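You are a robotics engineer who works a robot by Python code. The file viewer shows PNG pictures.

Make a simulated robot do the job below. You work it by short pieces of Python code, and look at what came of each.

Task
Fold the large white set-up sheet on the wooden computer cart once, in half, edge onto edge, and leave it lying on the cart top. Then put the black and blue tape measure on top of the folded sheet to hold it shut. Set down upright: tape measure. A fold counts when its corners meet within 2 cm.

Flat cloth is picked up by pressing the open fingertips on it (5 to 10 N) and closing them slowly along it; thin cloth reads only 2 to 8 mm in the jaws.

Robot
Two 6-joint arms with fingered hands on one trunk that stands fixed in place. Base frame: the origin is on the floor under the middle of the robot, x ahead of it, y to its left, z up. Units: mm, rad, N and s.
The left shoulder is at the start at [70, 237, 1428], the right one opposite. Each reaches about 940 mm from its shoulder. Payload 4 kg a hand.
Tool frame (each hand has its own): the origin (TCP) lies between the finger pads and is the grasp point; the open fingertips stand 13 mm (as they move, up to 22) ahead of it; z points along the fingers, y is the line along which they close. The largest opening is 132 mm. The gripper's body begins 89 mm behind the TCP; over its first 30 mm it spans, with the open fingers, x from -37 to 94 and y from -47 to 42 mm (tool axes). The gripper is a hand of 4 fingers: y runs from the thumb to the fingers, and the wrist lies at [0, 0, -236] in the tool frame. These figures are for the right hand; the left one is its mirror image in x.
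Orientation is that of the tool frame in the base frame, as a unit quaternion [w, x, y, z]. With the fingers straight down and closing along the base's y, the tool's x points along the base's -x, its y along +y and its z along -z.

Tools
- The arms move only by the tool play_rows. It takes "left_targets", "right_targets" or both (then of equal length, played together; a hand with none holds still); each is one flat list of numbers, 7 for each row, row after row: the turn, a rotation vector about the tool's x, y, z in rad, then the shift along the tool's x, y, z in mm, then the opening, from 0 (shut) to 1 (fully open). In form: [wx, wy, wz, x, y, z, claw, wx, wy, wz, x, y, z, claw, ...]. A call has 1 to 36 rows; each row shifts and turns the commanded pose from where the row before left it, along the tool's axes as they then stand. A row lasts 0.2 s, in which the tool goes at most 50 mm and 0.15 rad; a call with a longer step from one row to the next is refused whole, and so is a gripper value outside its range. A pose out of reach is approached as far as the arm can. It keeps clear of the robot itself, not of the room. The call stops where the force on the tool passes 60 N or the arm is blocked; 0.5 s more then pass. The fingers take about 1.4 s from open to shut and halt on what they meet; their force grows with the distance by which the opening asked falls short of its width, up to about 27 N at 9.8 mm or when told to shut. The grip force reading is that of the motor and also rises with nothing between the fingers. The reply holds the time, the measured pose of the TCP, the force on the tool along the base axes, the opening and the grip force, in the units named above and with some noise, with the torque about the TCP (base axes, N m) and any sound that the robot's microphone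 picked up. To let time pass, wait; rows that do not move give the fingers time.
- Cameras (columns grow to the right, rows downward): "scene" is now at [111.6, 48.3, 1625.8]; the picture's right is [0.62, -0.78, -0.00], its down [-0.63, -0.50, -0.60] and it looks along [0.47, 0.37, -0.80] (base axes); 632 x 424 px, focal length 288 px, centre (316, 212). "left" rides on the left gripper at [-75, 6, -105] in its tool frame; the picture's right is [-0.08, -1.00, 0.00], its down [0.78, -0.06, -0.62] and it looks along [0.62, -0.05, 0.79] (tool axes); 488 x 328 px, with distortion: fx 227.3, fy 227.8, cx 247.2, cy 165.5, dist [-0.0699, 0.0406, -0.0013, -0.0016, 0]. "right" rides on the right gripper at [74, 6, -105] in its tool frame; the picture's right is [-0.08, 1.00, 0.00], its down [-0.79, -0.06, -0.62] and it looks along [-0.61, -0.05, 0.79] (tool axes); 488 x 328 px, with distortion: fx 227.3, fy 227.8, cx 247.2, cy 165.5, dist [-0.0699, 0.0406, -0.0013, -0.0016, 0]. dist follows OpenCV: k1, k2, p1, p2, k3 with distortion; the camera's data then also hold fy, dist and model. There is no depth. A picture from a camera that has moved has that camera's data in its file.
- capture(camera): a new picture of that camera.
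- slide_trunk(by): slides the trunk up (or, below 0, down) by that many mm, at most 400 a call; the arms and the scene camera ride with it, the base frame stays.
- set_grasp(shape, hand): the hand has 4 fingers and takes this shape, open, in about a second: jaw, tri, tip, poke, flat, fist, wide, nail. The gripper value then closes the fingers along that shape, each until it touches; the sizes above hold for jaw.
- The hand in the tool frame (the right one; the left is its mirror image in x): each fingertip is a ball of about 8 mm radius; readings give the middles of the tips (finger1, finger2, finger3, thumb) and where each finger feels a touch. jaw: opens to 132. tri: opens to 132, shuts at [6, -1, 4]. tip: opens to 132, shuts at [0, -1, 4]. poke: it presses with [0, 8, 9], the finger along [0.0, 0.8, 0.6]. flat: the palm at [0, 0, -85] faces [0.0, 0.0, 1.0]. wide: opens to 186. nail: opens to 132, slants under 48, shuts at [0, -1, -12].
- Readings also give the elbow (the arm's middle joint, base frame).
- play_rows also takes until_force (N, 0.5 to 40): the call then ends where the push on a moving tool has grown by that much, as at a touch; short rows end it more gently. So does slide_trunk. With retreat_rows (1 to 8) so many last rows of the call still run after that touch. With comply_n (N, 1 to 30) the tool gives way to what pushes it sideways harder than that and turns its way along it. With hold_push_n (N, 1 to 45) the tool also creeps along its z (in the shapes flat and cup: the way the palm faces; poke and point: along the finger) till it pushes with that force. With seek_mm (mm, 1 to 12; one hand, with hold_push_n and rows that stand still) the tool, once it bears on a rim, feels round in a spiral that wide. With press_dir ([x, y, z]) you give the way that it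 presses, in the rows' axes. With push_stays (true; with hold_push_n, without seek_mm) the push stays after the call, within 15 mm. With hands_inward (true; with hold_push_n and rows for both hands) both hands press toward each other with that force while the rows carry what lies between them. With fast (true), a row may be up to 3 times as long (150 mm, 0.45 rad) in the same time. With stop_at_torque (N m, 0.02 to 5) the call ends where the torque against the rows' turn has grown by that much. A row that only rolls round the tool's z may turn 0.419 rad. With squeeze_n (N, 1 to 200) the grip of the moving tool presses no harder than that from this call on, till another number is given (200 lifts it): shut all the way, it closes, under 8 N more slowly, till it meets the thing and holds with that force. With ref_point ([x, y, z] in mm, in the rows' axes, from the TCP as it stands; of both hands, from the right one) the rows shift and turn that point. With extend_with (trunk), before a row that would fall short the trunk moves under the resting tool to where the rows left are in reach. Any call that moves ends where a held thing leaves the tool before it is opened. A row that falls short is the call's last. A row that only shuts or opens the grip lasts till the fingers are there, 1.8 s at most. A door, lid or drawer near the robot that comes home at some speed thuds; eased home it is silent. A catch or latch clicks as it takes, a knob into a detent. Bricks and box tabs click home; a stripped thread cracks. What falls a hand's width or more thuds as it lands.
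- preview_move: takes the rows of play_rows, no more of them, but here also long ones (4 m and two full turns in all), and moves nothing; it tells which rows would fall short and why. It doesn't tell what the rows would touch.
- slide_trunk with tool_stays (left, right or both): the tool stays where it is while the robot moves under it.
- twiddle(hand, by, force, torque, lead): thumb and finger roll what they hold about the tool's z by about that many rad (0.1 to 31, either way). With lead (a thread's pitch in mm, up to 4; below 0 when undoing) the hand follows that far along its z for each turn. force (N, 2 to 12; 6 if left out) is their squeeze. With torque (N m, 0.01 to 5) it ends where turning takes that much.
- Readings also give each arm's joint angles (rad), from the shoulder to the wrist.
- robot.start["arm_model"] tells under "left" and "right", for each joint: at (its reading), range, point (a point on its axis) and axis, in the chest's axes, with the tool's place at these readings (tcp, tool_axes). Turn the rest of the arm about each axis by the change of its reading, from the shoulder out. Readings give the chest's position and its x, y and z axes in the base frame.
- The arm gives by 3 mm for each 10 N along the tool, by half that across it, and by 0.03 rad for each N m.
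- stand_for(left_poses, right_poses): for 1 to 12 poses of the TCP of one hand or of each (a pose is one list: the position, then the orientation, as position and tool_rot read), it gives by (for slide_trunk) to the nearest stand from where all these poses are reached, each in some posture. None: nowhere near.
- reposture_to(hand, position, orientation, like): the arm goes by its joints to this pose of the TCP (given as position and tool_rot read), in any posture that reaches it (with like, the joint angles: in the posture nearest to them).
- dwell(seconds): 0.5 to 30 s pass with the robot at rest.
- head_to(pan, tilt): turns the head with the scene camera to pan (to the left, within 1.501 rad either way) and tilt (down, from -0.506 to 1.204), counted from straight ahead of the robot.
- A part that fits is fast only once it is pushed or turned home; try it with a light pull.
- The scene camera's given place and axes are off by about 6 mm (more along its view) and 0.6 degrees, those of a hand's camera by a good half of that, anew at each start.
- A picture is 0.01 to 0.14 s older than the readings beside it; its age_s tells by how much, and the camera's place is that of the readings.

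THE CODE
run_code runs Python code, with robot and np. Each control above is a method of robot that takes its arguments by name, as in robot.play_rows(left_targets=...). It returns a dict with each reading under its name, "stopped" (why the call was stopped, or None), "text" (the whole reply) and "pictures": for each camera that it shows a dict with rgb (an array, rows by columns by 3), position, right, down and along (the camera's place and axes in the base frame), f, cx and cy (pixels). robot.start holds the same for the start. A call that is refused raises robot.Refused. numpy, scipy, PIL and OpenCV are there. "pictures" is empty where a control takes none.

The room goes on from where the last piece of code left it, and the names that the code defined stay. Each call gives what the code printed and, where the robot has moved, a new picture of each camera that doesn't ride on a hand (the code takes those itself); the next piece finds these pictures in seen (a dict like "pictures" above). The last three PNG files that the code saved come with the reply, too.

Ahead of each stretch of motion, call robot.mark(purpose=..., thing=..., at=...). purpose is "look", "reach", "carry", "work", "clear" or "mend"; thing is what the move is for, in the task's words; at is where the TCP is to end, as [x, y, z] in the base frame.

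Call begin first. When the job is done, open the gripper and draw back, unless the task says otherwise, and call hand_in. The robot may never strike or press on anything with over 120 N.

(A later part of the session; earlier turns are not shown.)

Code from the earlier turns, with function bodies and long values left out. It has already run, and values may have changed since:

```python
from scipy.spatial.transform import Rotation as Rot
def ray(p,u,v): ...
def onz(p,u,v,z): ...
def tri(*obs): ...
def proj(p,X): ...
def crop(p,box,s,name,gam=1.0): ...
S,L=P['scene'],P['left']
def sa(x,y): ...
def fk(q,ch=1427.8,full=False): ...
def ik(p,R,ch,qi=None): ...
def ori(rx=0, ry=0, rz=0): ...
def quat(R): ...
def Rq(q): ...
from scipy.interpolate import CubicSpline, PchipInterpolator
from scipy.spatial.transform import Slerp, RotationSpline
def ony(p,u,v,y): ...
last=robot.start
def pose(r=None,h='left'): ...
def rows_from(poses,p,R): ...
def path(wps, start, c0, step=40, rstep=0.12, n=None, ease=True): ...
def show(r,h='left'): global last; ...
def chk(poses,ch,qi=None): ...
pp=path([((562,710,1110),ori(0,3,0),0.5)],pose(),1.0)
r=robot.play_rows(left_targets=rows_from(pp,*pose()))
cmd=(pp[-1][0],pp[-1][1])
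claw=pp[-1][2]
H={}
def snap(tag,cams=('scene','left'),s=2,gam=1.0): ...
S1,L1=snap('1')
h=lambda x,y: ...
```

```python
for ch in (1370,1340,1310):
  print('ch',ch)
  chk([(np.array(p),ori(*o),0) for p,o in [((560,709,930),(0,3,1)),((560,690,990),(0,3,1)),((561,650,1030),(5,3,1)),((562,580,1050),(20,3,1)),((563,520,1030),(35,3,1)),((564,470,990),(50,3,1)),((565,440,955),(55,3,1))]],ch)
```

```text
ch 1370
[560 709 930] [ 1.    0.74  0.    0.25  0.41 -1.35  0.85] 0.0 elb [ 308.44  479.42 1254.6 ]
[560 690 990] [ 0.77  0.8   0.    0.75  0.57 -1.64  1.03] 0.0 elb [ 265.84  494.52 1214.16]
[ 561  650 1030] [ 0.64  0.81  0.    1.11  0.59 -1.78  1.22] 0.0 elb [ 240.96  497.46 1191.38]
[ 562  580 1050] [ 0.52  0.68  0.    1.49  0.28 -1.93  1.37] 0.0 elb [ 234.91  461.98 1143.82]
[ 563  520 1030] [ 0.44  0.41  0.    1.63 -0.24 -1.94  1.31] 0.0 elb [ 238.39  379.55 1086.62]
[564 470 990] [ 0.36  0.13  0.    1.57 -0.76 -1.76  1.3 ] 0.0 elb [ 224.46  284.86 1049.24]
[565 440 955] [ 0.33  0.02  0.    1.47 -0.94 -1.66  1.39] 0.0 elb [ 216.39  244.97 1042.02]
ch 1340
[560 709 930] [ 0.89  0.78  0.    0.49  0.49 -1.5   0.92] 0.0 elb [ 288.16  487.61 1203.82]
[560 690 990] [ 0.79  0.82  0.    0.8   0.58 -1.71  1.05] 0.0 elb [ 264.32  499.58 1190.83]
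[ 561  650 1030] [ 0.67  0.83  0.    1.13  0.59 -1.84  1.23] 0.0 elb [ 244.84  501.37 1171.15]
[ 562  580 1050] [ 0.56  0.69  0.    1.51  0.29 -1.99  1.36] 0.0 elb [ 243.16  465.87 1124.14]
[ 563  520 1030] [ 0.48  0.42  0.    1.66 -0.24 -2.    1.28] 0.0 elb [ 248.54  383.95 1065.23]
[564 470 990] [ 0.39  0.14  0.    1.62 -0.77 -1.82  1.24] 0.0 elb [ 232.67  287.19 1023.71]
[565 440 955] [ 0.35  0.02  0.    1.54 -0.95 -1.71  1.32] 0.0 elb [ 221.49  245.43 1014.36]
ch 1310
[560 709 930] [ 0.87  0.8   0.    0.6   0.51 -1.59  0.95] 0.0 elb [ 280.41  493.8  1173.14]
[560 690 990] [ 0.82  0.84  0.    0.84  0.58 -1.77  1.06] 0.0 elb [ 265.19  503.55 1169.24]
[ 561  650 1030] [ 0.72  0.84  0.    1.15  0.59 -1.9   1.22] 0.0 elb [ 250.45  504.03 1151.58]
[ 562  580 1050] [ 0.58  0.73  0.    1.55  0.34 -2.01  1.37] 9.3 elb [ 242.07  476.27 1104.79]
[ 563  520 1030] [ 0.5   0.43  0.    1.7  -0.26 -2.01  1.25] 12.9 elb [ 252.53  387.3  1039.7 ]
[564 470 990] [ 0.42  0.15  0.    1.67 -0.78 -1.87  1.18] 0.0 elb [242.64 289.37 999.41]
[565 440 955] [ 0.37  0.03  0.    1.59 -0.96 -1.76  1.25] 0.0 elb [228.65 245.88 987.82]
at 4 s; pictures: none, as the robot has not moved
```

```python
r=robot.slide_trunk(by=-85);show(r)
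cmd=(cmd[0]+[0,0,-85],cmd[1])
def go(wps,step=40,rstep=0.12,n=None,ease=True,from_meas=False,**kw):
    global cmd,claw
    st=pose() if from_meas else cmd
    pp=path(wps,st,claw,step,rstep,n,ease)
    r=robot.play_rows(left_targets=rows_from(pp,*st),**kw);show(r)
    claw=pp[-1][2]
    cmd=(pp[-1][0],pp[-1][1]) if not (r['stopped'] or 'hold_push_n' in kw) else pose(r)
    return r
RP=ori(0,2.5,1)
r=go([((559,707,948),RP,0.5)],step=25)
S2,L2=snap('2')
```

```text
t 5.1 stopped None
  position [563.1, 710.7, 1025.3]
  tool_rot [0.024, 0.0, 1.0, 0.0]
  wrist_force [-0.6, -0.4, 0.2]
  wrist_torque [-0.03, 0.0, -0.03]
  finger_gap 65.1
  grip_force 0.1
  fingertips [[-22.6, 40.9, 5.4], [0.1, 40.9, 4.6], [23.3, 41.4, 4.7], [-0.3, -41.8, 4.1]]
  joint angles [0.942, 0.827, 0.0, 0.667, 0.487, -1.721, 0.944]
  chest [-0.2, 0.4, 1341.3]
t 6.8 stopped None
  position [561.0, 709.7, 946.7]
  tool_rot [0.023, -0.008, 1.0, -0.001]
  wrist_force [-0.7, 0.1, -0.7]
  wrist_torque [0.0, -0.01, -0.02]
  finger_gap 65.1
  grip_force 0.1
  fingertips [[-22.6, 40.9, 5.4], [0.1, 40.9, 4.6], [23.3, 41.4, 4.7], [-0.3, -41.8, 4.1]]
  joint angles [0.892, 0.785, 0.0, 0.532, 0.49, -1.548, 0.93]
  chest [0.3, 0.6, 1341.3]
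  > left joints allow a turn about the tool's z of: [3.84, -1.92]
at 7 s; pictures: scene, scene.png, left.png
```

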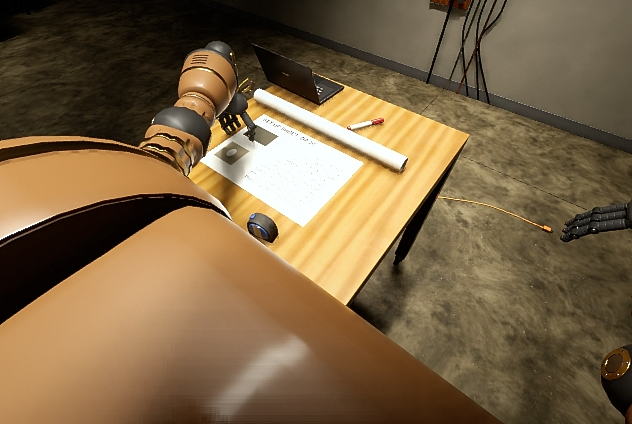

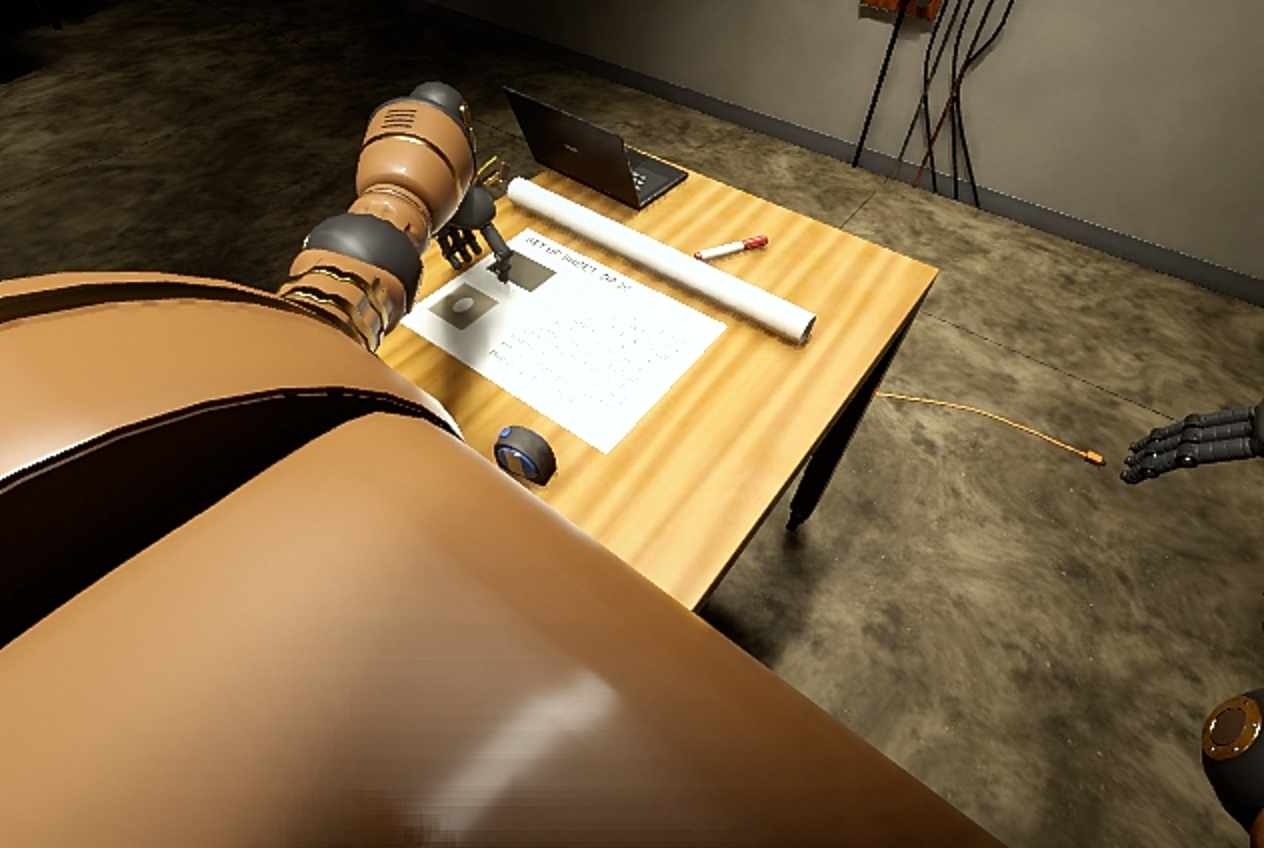

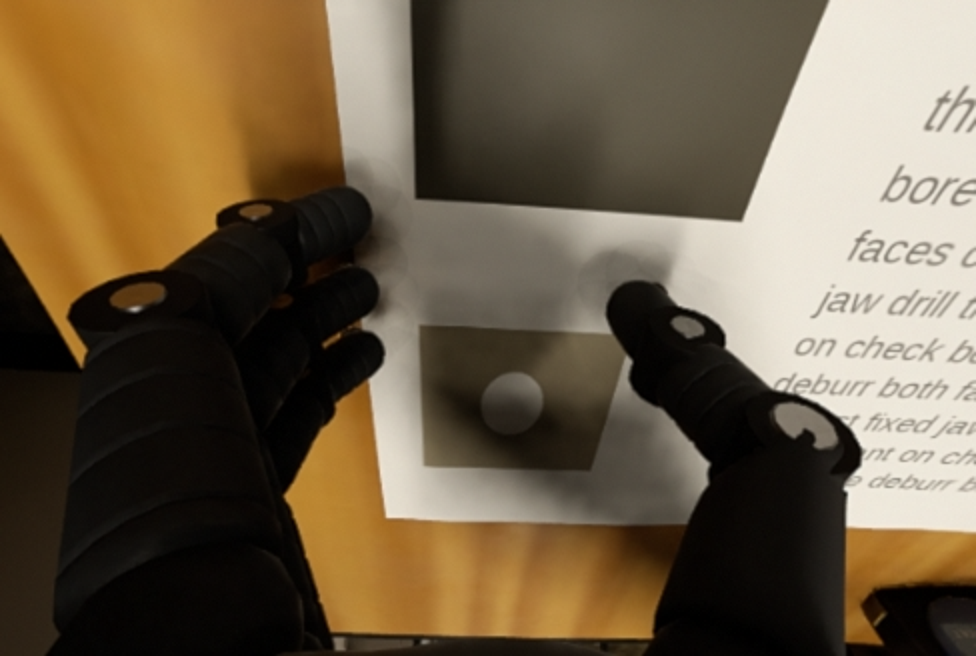

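```python
for z in (919,921):
  for n,xy in dict(NL=(386,517),e1=(327,0),e2=(344,170),e3=(370,390)).items(): print(n,onz(L2,*h(*xy),z))
print(tri((L1,*h(429,342)),(L2,*h(386,517))), tri((L1,*h(456,116)),(L2,*h(416,199))), tri((L1,*h(626,126)),(L2,*h(743,222))))
p,R=pose();print((R@np.array(last['left_fingertips']).T).T+p)
crop(S2,(235,200,295,255),16,'a.png',0.7)
```

```text
NL [413.2  752.11 919.  ]
e1 [630.77 755.98 919.  ]
e2 [589.87 755.64 919.  ]
e3 [503.1  753.77 919.  ]
NL [416.45 751.58 921.  ]
e1 [630.78 755.38 921.  ]
e2 [590.49 755.05 921.  ]
e3 [505.01 753.21 921.  ]
(array([406.78, 753.5 , 915.01]), [np.float64(0.3290633153351597), np.float64(0.32906331533478816)]) (array([579.36, 736.24, 909.03]), [np.float64(0.22054065775547757), np.float64(0.22054065775539453)]) (array([583.7 , 630.28, 916.18]), [np.float64(0.5918900562429049), np.float64(0.591890056242786)])
[[583.17 750.95 942.25]
 [560.46 750.59 942.  ]
 [537.28 750.71 940.84]
 [562.15 667.9  942.72]]
at 7 s; pictures: a.png
```

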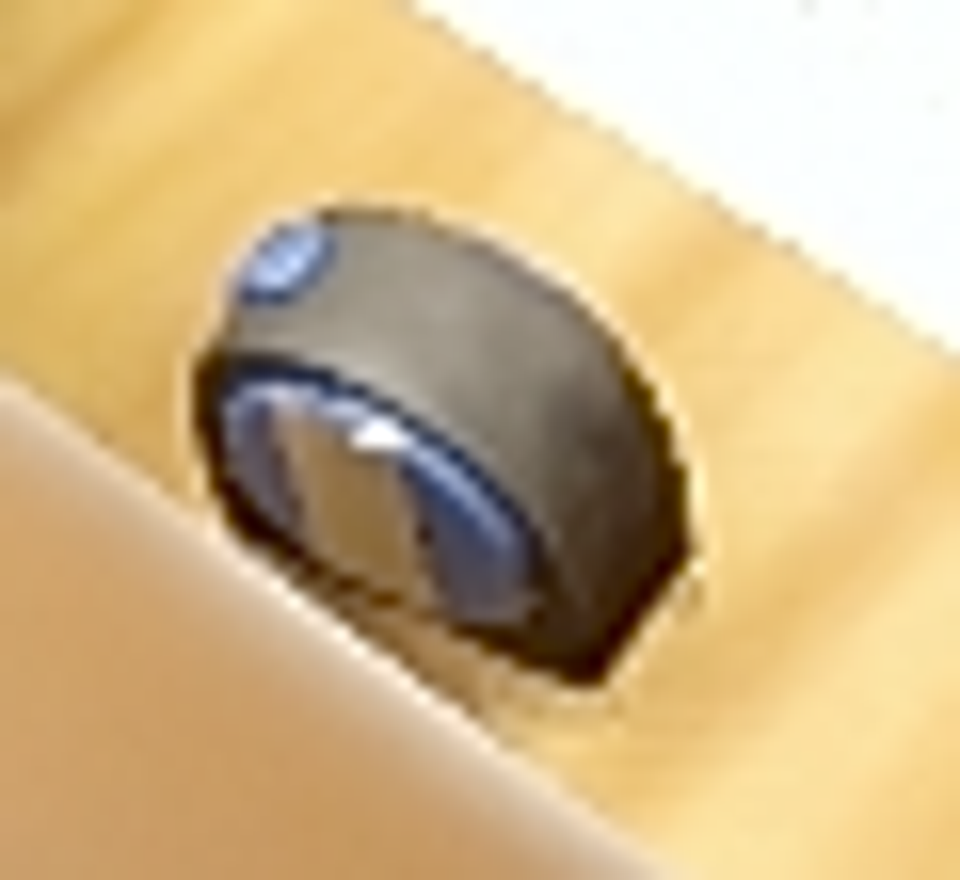

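```python
r=go([((558,703.5,938),RP,0.5),((558,703.5,922),RP,0.5)],step=3.5,ease=False,until_force=4)
print(r['text'])
```

```text
t 8.8 stopped stopped in row 7 (left hand): the force on the tool changed by as much as was asked; the commanded pose now lies on the row's line, as far along as the tool got
  position [560.3, 705.3, 930.0]
  tool_rot [0.023, -0.008, 1.0, 0.0]
  wrist_force [-0.3, -0.3, 1.0]
  wrist_torque [0.06, 0.02, -0.02]
  finger_gap 65.1
  grip_force 0.1
  fingertips [[-22.6, 40.9, 5.4], [0.1, 40.9, 4.6], [23.3, 41.4, 4.7], [-0.3, -41.8, 4.1]]
  joint angles [0.874, 0.773, 0.0, 0.518, 0.49, -1.517, 0.932]
  chest [0.1, 0.2, 1341.3]
  > left_touch: [-, -, [27.8, 41.2, 14.0], -]
  > left joints allow a turn about the tool's z of: [3.84, -1.92]
  > stopped in row 7 (left hand): the force on the tool changed by as much as was asked; the commanded pose now lies on the row's line, as far along as the tool got
t: 8.8
left_position: [560.3, 705.3, 930.0]
left_tool_rot: [0.023, -0.008, 1.0, 0.0]
left_wrist_force: [-0.3, -0.3, 1.0]
left_wrist_torque: [0.06, 0.02, -0.02]
left_finger_gap: 65.1
left_grip_force: 0.1
left_shape: jaw
left_fingertips: [[-22.6, 40.9, 5.4], [0.1, 40.9, 4.6], [23.3, 41.4, 4.7], [-0.3, -41.8, 4.1]]
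left_touch: [-, -, [27.8, 41.2, 14.0], -]
left_joint angles: [0.874, 0.773, 0.0, 0.518, 0.49, -1.517, 0.932]
left_elbow: [285.1, 486.8, 1203.4]
right_position: [699.3, -238.3, 1025.3]
right_tool_rot: [-0.001, -0.001, 1.0, 0.0]
right_wrist_force: [0.0, 0.5, 0.0]
right_wrist_torque: [-0.03, -0.02, -0.03]
right_finger_gap: 132.0
right_grip_force: 0.0
right_shape: jaw
right_fingertips: [[22.4, 73.8, 4.9], [0.6, 74.2, 4.7], [-22.7, 74.7, 5.1], [-0.4, -74.6, 4.2]]
right_joint angles: [0.923, 0.0, 0.0, 1.072, 0.0, -1.997, -1.571]
right_elbow: [375.6, -235.9, 1149.5]
left joints allow a turn about the tool's z of: [3.84, -1.92]
trunk travel left (down, up): [-824.0, 116.0]
chest position: [0.1, 0.2, 1341.3]
chest axes: [[1.0, -0.0001, -0.0002], [0.0001, 1.0, 0.0002], [0.0002, -0.0002, 1.0]]
head pan, tilt: [0.67, 0.923]
stopped in row 7 (left hand): the force on the tool changed by as much as was asked; the commanded pose now lies on the row's line, as far along as the tool got
at 9 s; pictures: scene
```

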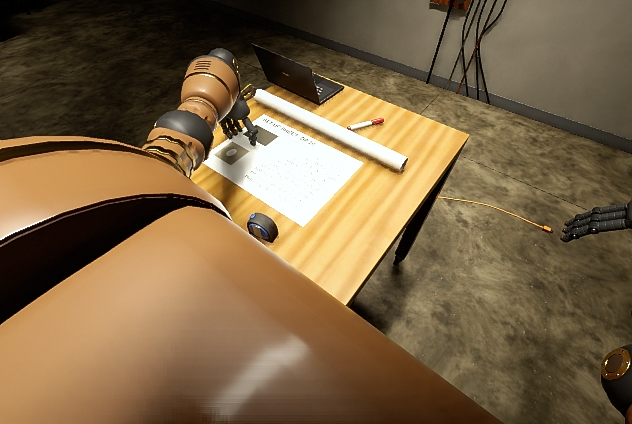

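```python
robot.mark(purpose='work',thing='set-up sheet',at=[560,705,928])
RP=ori(1.0,1.0,1)
r=go([(cmd[0],RP,0.5)],n=4,ease=False,hold_push_n=7)
```

```text
t 10.0 stopped None
  position [559.6, 704.2, 929.9]
  tool_rot [0.006, -0.008, 1.0, 0.009]
  wrist_force [1.0, 0.6, 6.0]
  wrist_torque [-0.07, 0.06, 0.0]
  finger_gap 65.1
  grip_force 0.0
  fingertips [[-22.6, 40.9, 5.4], [0.1, 40.9, 4.6], [22.5, 40.0, 6.0], [0.0, -42.4, 3.0]]
  joint angles [0.923, 0.754, 0.0, 0.456, 0.421, -1.506, 0.923]
  chest [0.6, -1.0, 1341.1]
  > left_touch: [-, -, -, [4.8, -46.6, 14.3]]
  > left joints allow a turn about the tool's z of: [3.84, -2.094]
at 10 s; pictures: scene
```

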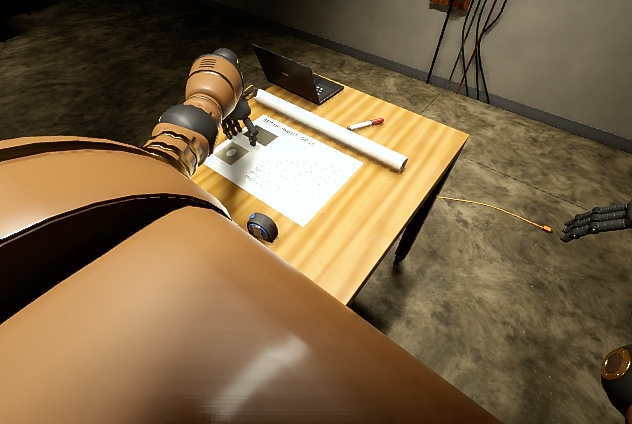

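```python
RP=ori(0.5,1.0,1)
p,R=pose()
w=Rot.from_matrix(R.T@RP).as_rotvec()
rows=[]
for i in range(2): rows+=list(w/2)+[0,0,0,0.5]
for c in np.linspace(0.5,0,14)[1:]: rows+=[0,0,0,0,0,0,float(c)]
rows+=[0,0,0,0,0,0,0.0]
r=robot.play_rows(left_targets=[float(x) for x in rows],hold_push_n=8);show(r)
claw=0.0;cmd=pose()
S3,L3=snap('3')
crop(S3,(190,90,380,250),6,'a.png',1.3)
```

```text
t 16.1 stopped None
  position [559.6, 706.1, 928.2]
  tool_rot [0.01, -0.008, 1.0, 0.007]
  wrist_force [0.4, 1.7, 8.0]
  wrist_torque [0.04, 0.01, 0.02]
  finger_gap 7.4
  grip_force 27.1
  fingertips [[-23.5, 3.7, 2.6], [-0.2, 10.5, 3.4], [23.5, 4.5, 2.7], [-0.3, -4.5, -0.8]]
  joint angles [0.93, 0.756, 0.0, 0.436, 0.428, -1.491, 0.916]
  chest [-0.6, -0.8, 1340.7]
  > left_touch: [-, [5.2, 9.3, 13.1], -, -]
  > left joints allow a turn about the tool's z of: [3.84, -2.094]
at 17 s; pictures: scene, scene.png, left.png, a.png
```

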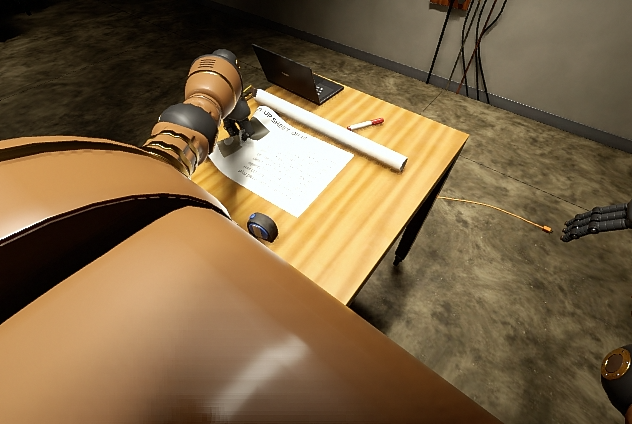

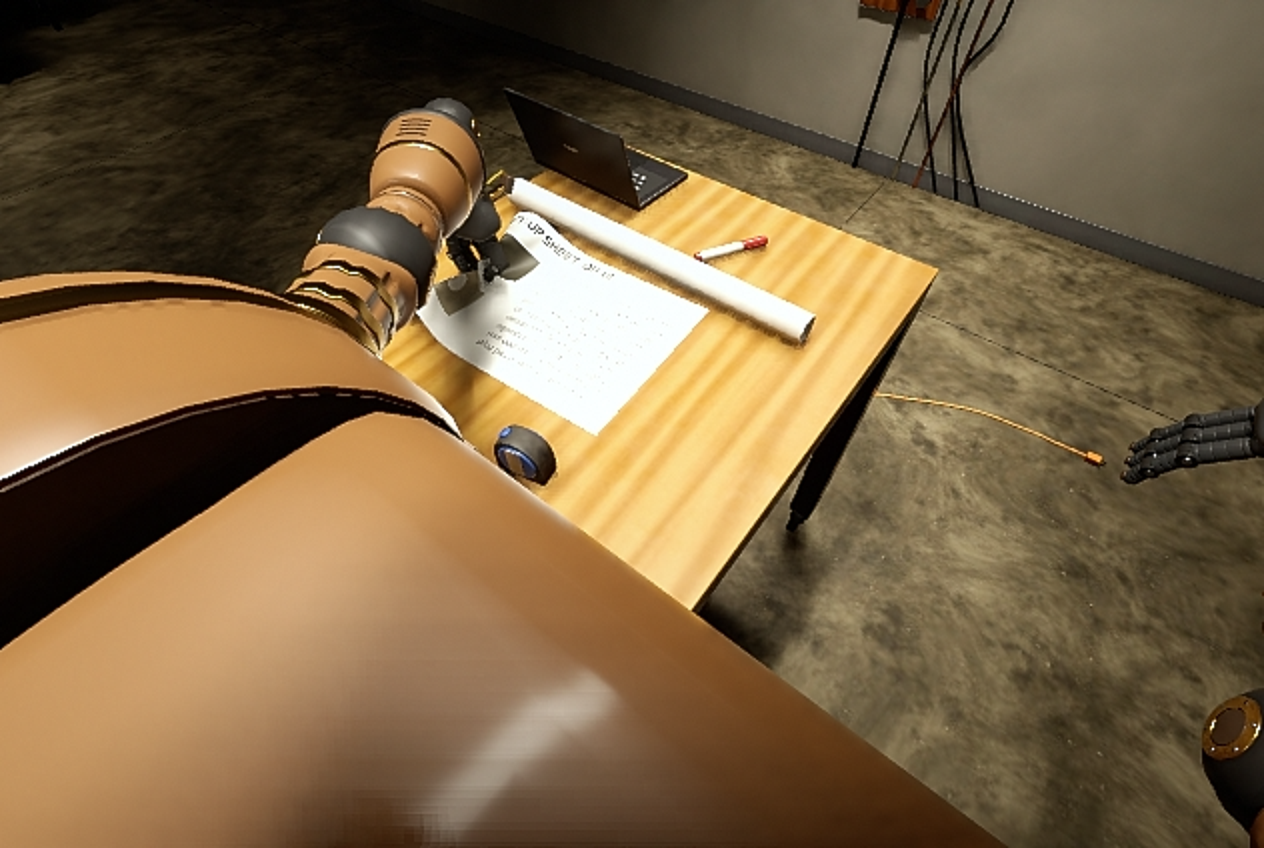

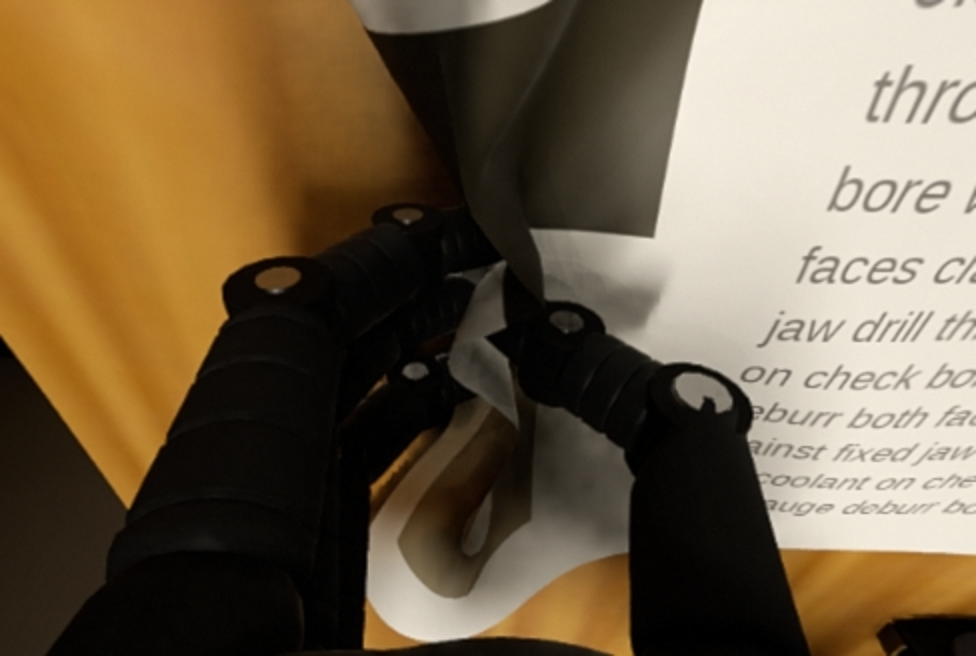

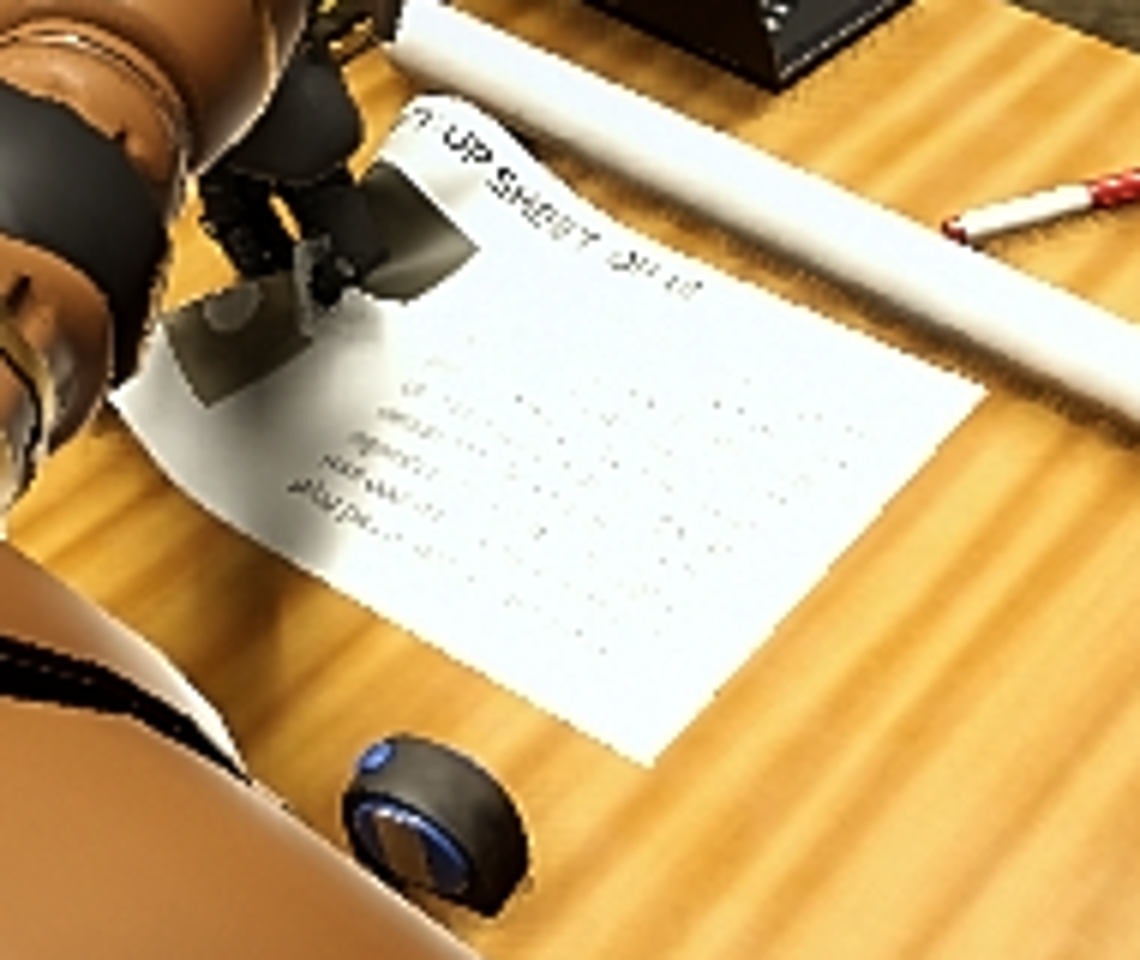

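```python
robot.mark(purpose='work',thing='set-up sheet',at=[565,450,950])
r=go([((560,700,960),ori(0,2,1),0),((560.5,680,1005),ori(0,3,1),0),((561,645,1040),ori(3,3,1),0)],step=16)
S4,L4=snap('4')
crop(S4,(190,70,380,250),6,'a.png',1.3)
```

```text
t 19.2 stopped None
  position [560.3, 644.1, 1034.0]
  tool_rot [0.027, -0.009, 0.999, 0.023]
  wrist_force [0.6, 1.1, 0.0]
  wrist_torque [0.01, -0.01, 0.02]
  finger_gap 0.0
  grip_force 27.4
  fingertips [[-22.9, -3.1, -0.2], [-0.3, 13.3, 4.8], [23.0, -3.5, 0.2], [0.0, -1.0, -0.3]]
  joint angles [0.682, 0.84, 0.0, 1.126, 0.637, -1.857, 1.232]
  chest [0.1, 0.1, 1340.7]
  > left joints allow a turn about the tool's z of: [4.189, -1.745]
at 19 s; pictures: scene, scene.png, left.png, a.png
```

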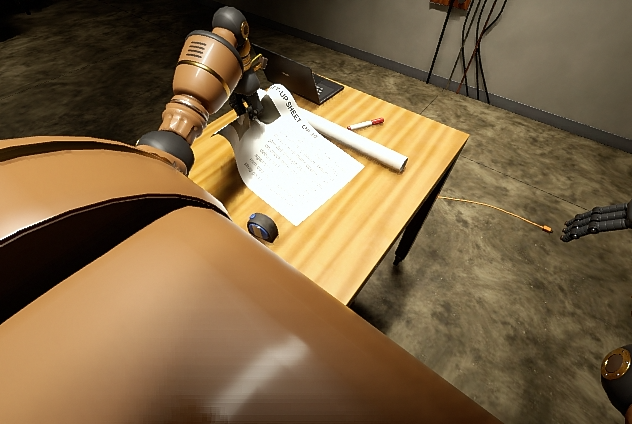

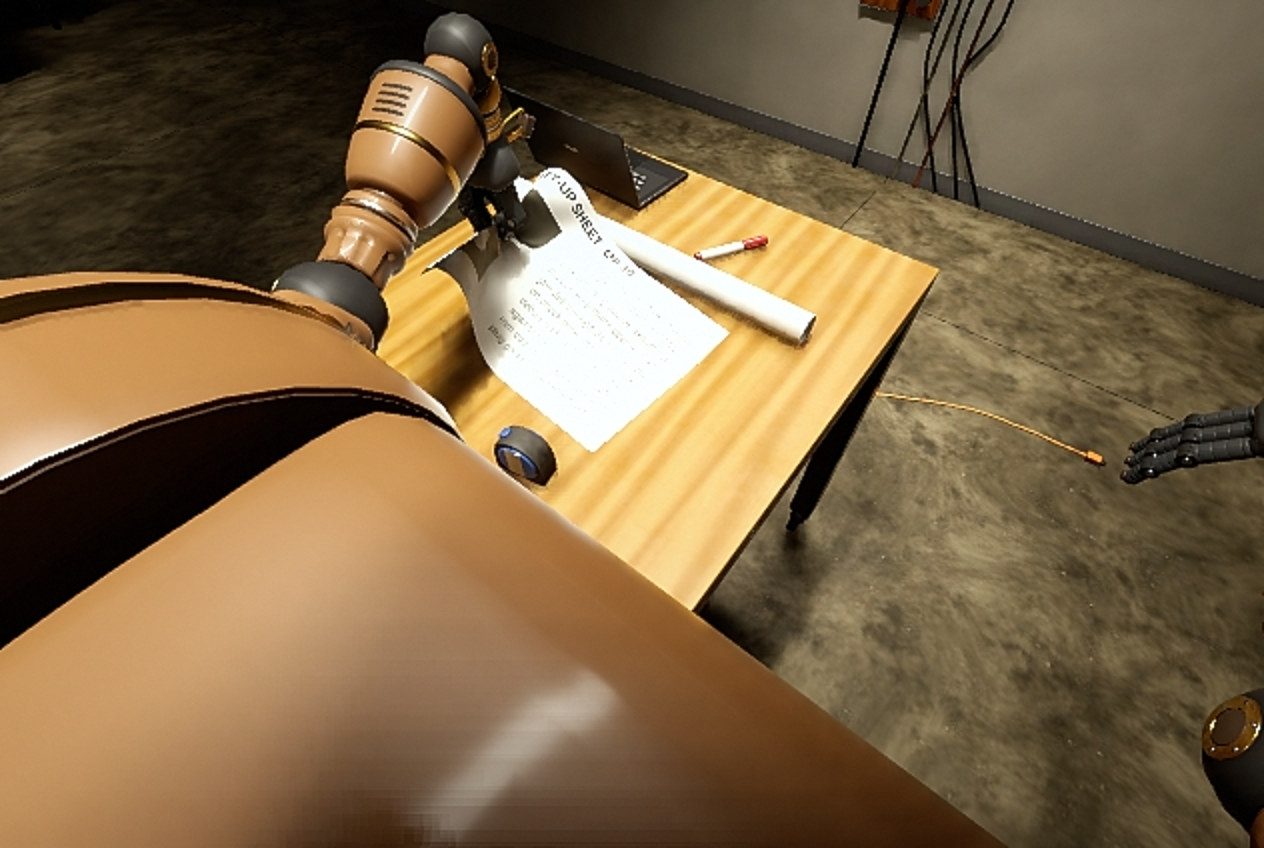

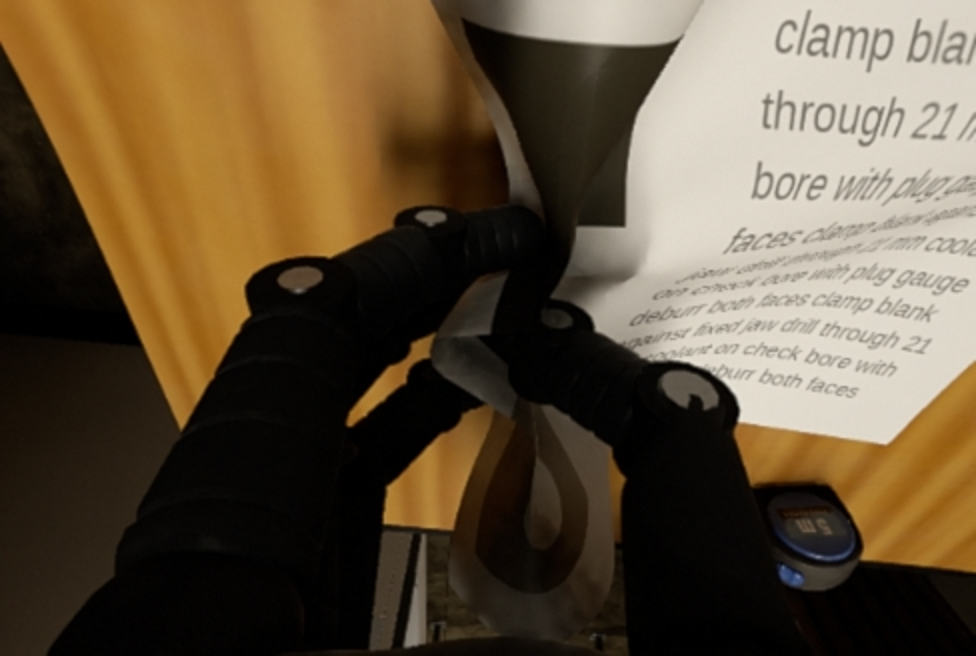

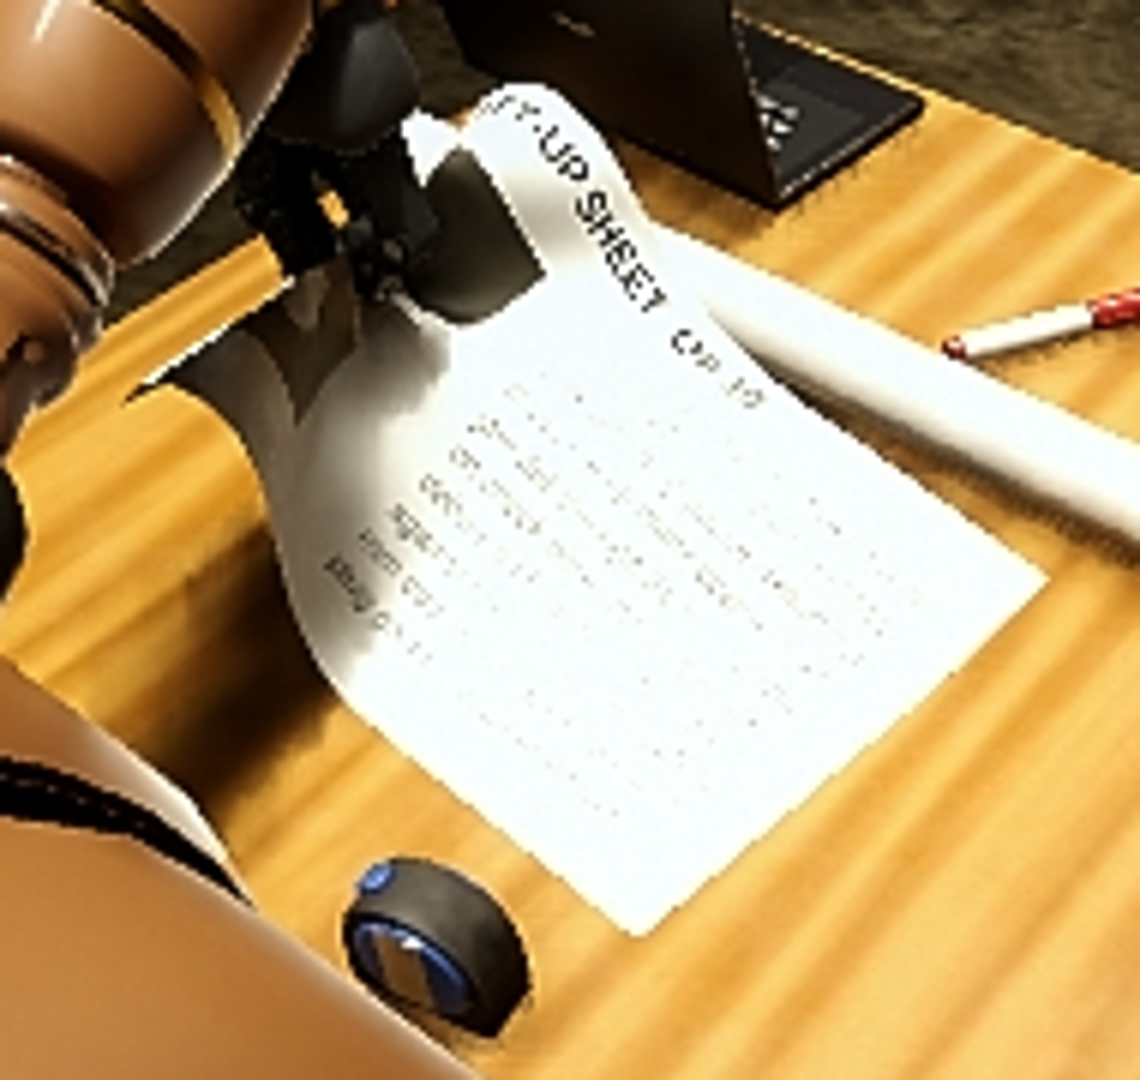

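```python
ZT=915
def onx(p,u,v,x):
    o,d=ray(p,u,v); return o+d*(x-o[0])/d[0]
def cc(box,s): return lambda x,y:(box[0]+x/s-0.5,box[1]+y/s-0.5)
c4=cc((190,70),6);c3=cc((190,90),6)
print('S2',onz(S2,*h(607,454),ZT),onz(S2,*h(727,327),ZT))
print('S3',onz(S3,*c3(652,770),ZT),onz(S3,*c3(990,388),ZT))
print('S4',onz(S4,*c4(638,940),ZT),onz(S4,*c4(1050,577),ZT), 'L4',onz(L4,*h(887,444),ZT), tri((S4,*c4(638,940)),(L4,*h(887,444))))
for xy in [(638,940),(500,832),(420,768),(345,700),(305,640),(280,570),(262,490),(235,425),(200,398),(160,385),(125,402)]:
    print(onx(S4,*c4(*xy),412),onz(S4,*c4(*xy),ZT))
print()
for xy in [(1050,577),(900,475),(800,400),(720,325),(690,285),(650,220),(620,160),(580,110),(540,85),(500,88),(462,125)]:
    print(onx(S4,*c4(*xy),715),onz(S4,*c4(*xy),ZT))
crop(L4,(150,0,488,328),3.5,'a.png',0.55)
```

```text
S2 [423.12 337.83 915.  ] [722.91 344.46 915.  ]
S3 [436.6 366.6 915. ] [741.29 388.98 915.  ]
S4 [412.45 354.3  915.  ] [716.23 335.6  915.  ] L4 [409.59 349.81 915.  ] (array([411.6 , 353.01, 917.27]), [np.float64(0.29742314880961734), np.float64(0.29742314880979326)])
[412.   353.84 915.94] [412.45 354.3  915.  ]
[412.   434.61 928.29] [418.53 442.99 915.  ]
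[412.   483.2  936.94] [422.93 499.01 915.  ]
[412.   528.2  952.03] [430.92 558.41 915.  ]
[412.   546.51 979.45] [446.54 603.77 915.  ]
[ 412.    549.7  1020.38] [472.92 651.34 915.  ]
[ 412.    545.15 1067.51] [508.97 705.47 915.  ]
[ 412.    550.62 1097.87] [536.25 758.31 915.  ]
[ 412.    570.07 1101.52] [539.78 791.94 915.  ]
[ 412.    597.25 1094.79] [533.32 818.86 915.  ]
[ 412.    630.49 1070.03] [511.09 822.47 915.  ]

[715.   335.02 916.27] [716.23 335.6  915.  ]
[715.   431.25 932.78] [732.67 442.46 915.  ]
[715.   498.3  948.85] [749.55 524.06 915.  ]
[715.   553.03 971.7 ] [775.2  603.37 915.  ]
[715.   573.32 987.8 ] [794.55 642.5  915.  ]
[ 715.    599.53 1016.07] [831.4  705.83 915.  ]
[ 715.    618.16 1043.33] [870.9  765.34 915.  ]
[ 715.    643.94 1061.6 ] [899.9 826.4 915. ]
[ 715.    671.36 1065.64] [906.63 869.17 915.  ]
[ 715.    701.9  1053.53] [886.82 887.95 915.  ]
[ 715.    736.31 1020.27] [837.22 875.63 915.  ]
at 19 s; pictures: a.png
```

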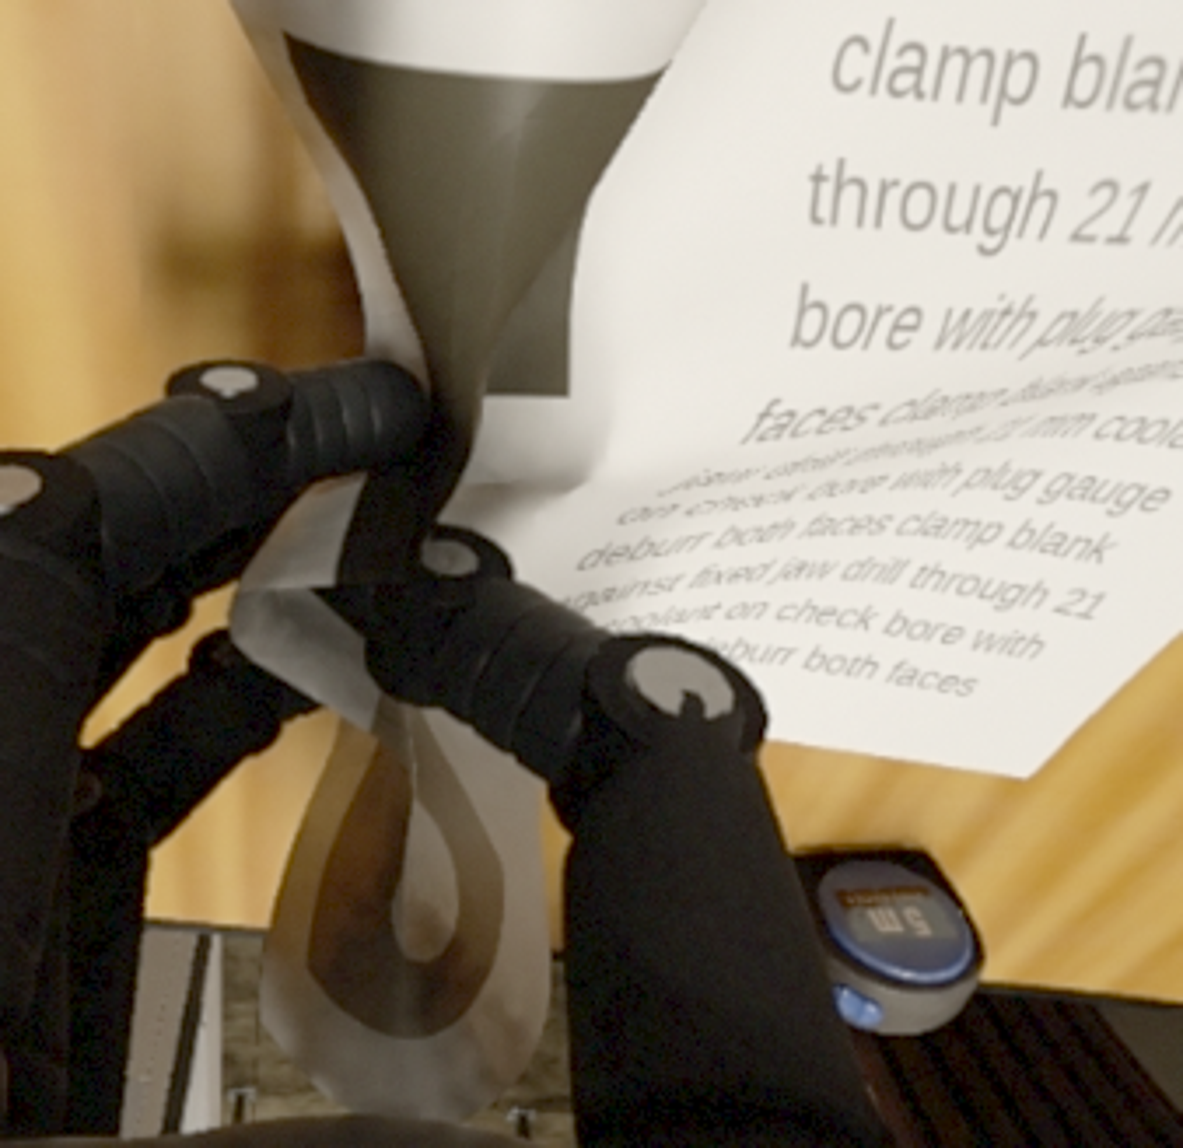

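```python
print(tri((S4,*c4(543,275)),(L4,*h(685,40))),tri((S4,*c4(460,325)),(L4,*h(625,226))))
from scipy.optimize import minimize
def elast(yrel,hh,Lg,phi,kc,Ls=345,N=23,th0=None):
    ds=Ls/N;B=Lg**3
    tri_=np.tril(np.ones((N,N)))
    wz=np.ones(N);wz[-1]=.5
    cw=(tri_.T@wz)*ds*ds
    sc=1/(Lg**2)
    def E(th):
        d=np.diff(th);e=0.5*B/ds*(d@d)+cw@np.sin(th)+0.5*kc*B/Lg*(th[-1]-phi)**2
        g=cw*np.cos(th);g[1:]+=B/ds*d;g[:-1]-=B/ds*d;g[-1]+=kc*B/Lg*(th[-1]-phi)
        return e*sc,g*sc
    cons=[dict(type='eq',fun=lambda th:np.array([ds*np.cos(th).sum()-yrel,ds*np.sin(th).sum()-hh])/Lg,jac=lambda th:np.array([-ds*np.sin(th),ds*np.cos(th)])/Lg),
          dict(type='ineq',fun=lambda th:tri_@np.sin(th),jac=lambda th:tri_*np.cos(th))]
    if th0 is None: th0=np.linspace(0,1,N)**3*1.5
    s=minimize(E,th0,jac=True,constraints=cons,method='SLSQP',options=dict(maxiter=300,ftol=1e-10))
    th=s.x;g=E(th)[1]/sc
    A=np.array([-ds*np.sin(th),ds*np.cos(th)]).T
    lam=np.linalg.lstsq(A[-6:],g[-6:],rcond=None)[0]
    F=-lam[0];V=lam[1]
    return th,F,V,F/(Ls-V)
for Lg in (55,75):
  for phi,kc in ((90,0),(90,1),(150,1)):
    print('Lg',Lg,'phi',phi,'kc',kc,' cols yrel',list(range(300,40,-30)))
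    for hh in (40,70,110,150,190,230,270):
        th=None;o=[]
        for yr in range(300,40,-30):
            if np.hypot(yr,hh)>340: o.append('   - ');continue
            th,F,V,m=elast(yr,hh,Lg,np.radians(phi),kc,th0=th);o.append('%5.2f'%m)
        print('  h',hh,' '.join(o))
```

```text
(array([ 634.8 ,  606.77, 1021.17]), [np.float64(4.2430778677645655), np.float64(4.243077867764444)]) (array([ 585.86,  611.52, 1018.67]), [np.float64(0.3503887291889853), np.float64(0.35038872918925623)])
Lg 55 phi 90 kc 0  cols yrel [300, 270, 240, 210, 180, 150, 120, 90, 60]
  h 40  0.39  0.12  0.01  0.01  0.02  0.03  0.05  0.06  0.06
  h 70  0.22  0.20  0.14  0.11  0.10  0.10  0.10  0.10  0.11
  h 110 -0.51  0.09  0.16  0.17  0.16  0.16  0.16  0.16  0.15
  h 150 -59.92 -0.52  0.01  0.13  0.17  0.19  0.20  0.20  0.20
  h 190    -  -17.79 -0.72 -0.08  0.11  0.18  0.21  0.23  0.24
  h 230    -     -  10.73 -1.37 -0.21  0.07  0.19  0.25  0.28
  h 270    -     -     -     -  -3.12 -0.51  0.01  0.21  0.30
Lg 55 phi 90 kc 1  cols yrel [300, 270, 240, 210, 180, 150, 120, 90, 60]
  h 40  0.49  0.24  0.07  0.02  0.01  0.02  0.02  0.02  0.02
  h 70  0.21  0.25  0.18  0.14  0.11  0.09  0.08  0.08  0.07
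  h 110 -0.72  0.08  0.19  0.19  0.18  0.17  0.15  0.15  0.14
  h 150 69.08 -0.63  0.00  0.15  0.19  0.20  0.20  0.20  0.19
  h 190    -  -43.28 -0.82 -0.08  0.11  0.19  0.22  0.23  0.24
  h 230    -     -   7.98 -1.52 -0.23  0.08  0.19  0.25  0.28
  h 270    -     -     -     -  -3.60 -0.53  0.01  0.21  0.30
Lg 55 phi 150 kc 1  cols yrel [300, 270, 240, 210, 180, 150, 120, 90, 60]
  h 40  0.32  0.14  0.03  0.02  0.02  0.03  0.04  0.04  0.05
  h 70  0.00  0.16  0.14  0.11  0.10  0.10  0.10  0.10  0.10
  h 110 -1.22 -0.09  0.10  0.15  0.16  0.16  0.16  0.16  0.15
  h 150 16.43 -1.03 -0.15  0.07  0.15  0.18  0.19  0.20  0.20
  h 190    -  23.76 -1.27 -0.24  0.03  0.15  0.20  0.23  0.24
  h 230    -     -   4.92 -2.38 -0.43 -0.01  0.15  0.23  0.27
  h 270    -     -     -     -  -11.45 -0.80 -0.12  0.16  0.28
Lg 75 phi 90 kc 0  cols yrel [300, 270, 240, 210, 180, 150, 120, 90, 60]
  h 40  0.57  0.13 -0.03 -0.06 -0.07 -0.04 -0.03 -0.00  0.02
  h 70  0.45  0.31  0.18  0.11  0.07  0.06  0.06  0.08  0.09
  h 110 -0.25  0.26  0.26  0.22  0.19  0.17  0.16  0.16  0.16
  h 150 -19.01 -0.27  0.15  0.23  0.24  0.23  0.23  0.23  0.23
  h 190    -  -7.25 -0.44  0.07  0.20  0.25  0.27  0.28  0.28
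  h 230    -     -  -106.71 -0.80 -0.03  0.19  0.27  0.31  0.33
  h 270    -     -     -     -  -1.09 -0.09  0.18  0.32  0.38
Lg 75 phi 90 kc 1  cols yrel [300, 270, 240, 210, 180, 150, 120, 90, 60]
  h 40  0.68  0.26  0.04 -0.01 -0.02 -0.04 -0.03 -0.02 -0.01
  h 70  0.44  0.36  0.23  0.15  0.11  0.08  0.07  0.06  0.06
  h 110 -0.56  0.25  0.31  0.27  0.23  0.20  0.17  0.16  0.15
  h 150 100.73 -0.45  0.15  0.26  0.27  0.26  0.25  0.23  0.22
  h 190    -  -16.39 -0.59  0.07  0.23  0.28  0.29  0.29  0.29
  h 230    -     -  14.34 -0.93 -0.04  0.20  0.29  0.33  0.34
  h 270    -     -     -     -  -1.33 -0.10  0.19  0.33  0.39
Lg 75 phi 150 kc 1  cols yrel [300, 270, 240, 210, 180, 150, 120, 90, 60]
  h 40  0.50  0.15  0.00 -0.02 -0.04 -0.04 -0.02 -0.01  0.00
  h 70  0.18  0.26  0.18  0.12  0.09  0.07  0.07  0.07  0.07
  h 110 -1.43  0.01  0.18  0.20  0.19  0.17  0.16  0.16  0.16
  h 150 11.42 -1.13 -0.10  0.13  0.20  0.22  0.22  0.23  0.23
  h 190    -  15.76 -1.38 -0.20  0.09  0.20  0.25  0.27  0.28
  h 230    -     -   4.43 -1.85 -0.37  0.05  0.21  0.28  0.32
  h 270    -     -     -     -  -6.11 -0.45  0.03  0.23  0.33
at 19 s; pictures: none, as the robot has not moved
```

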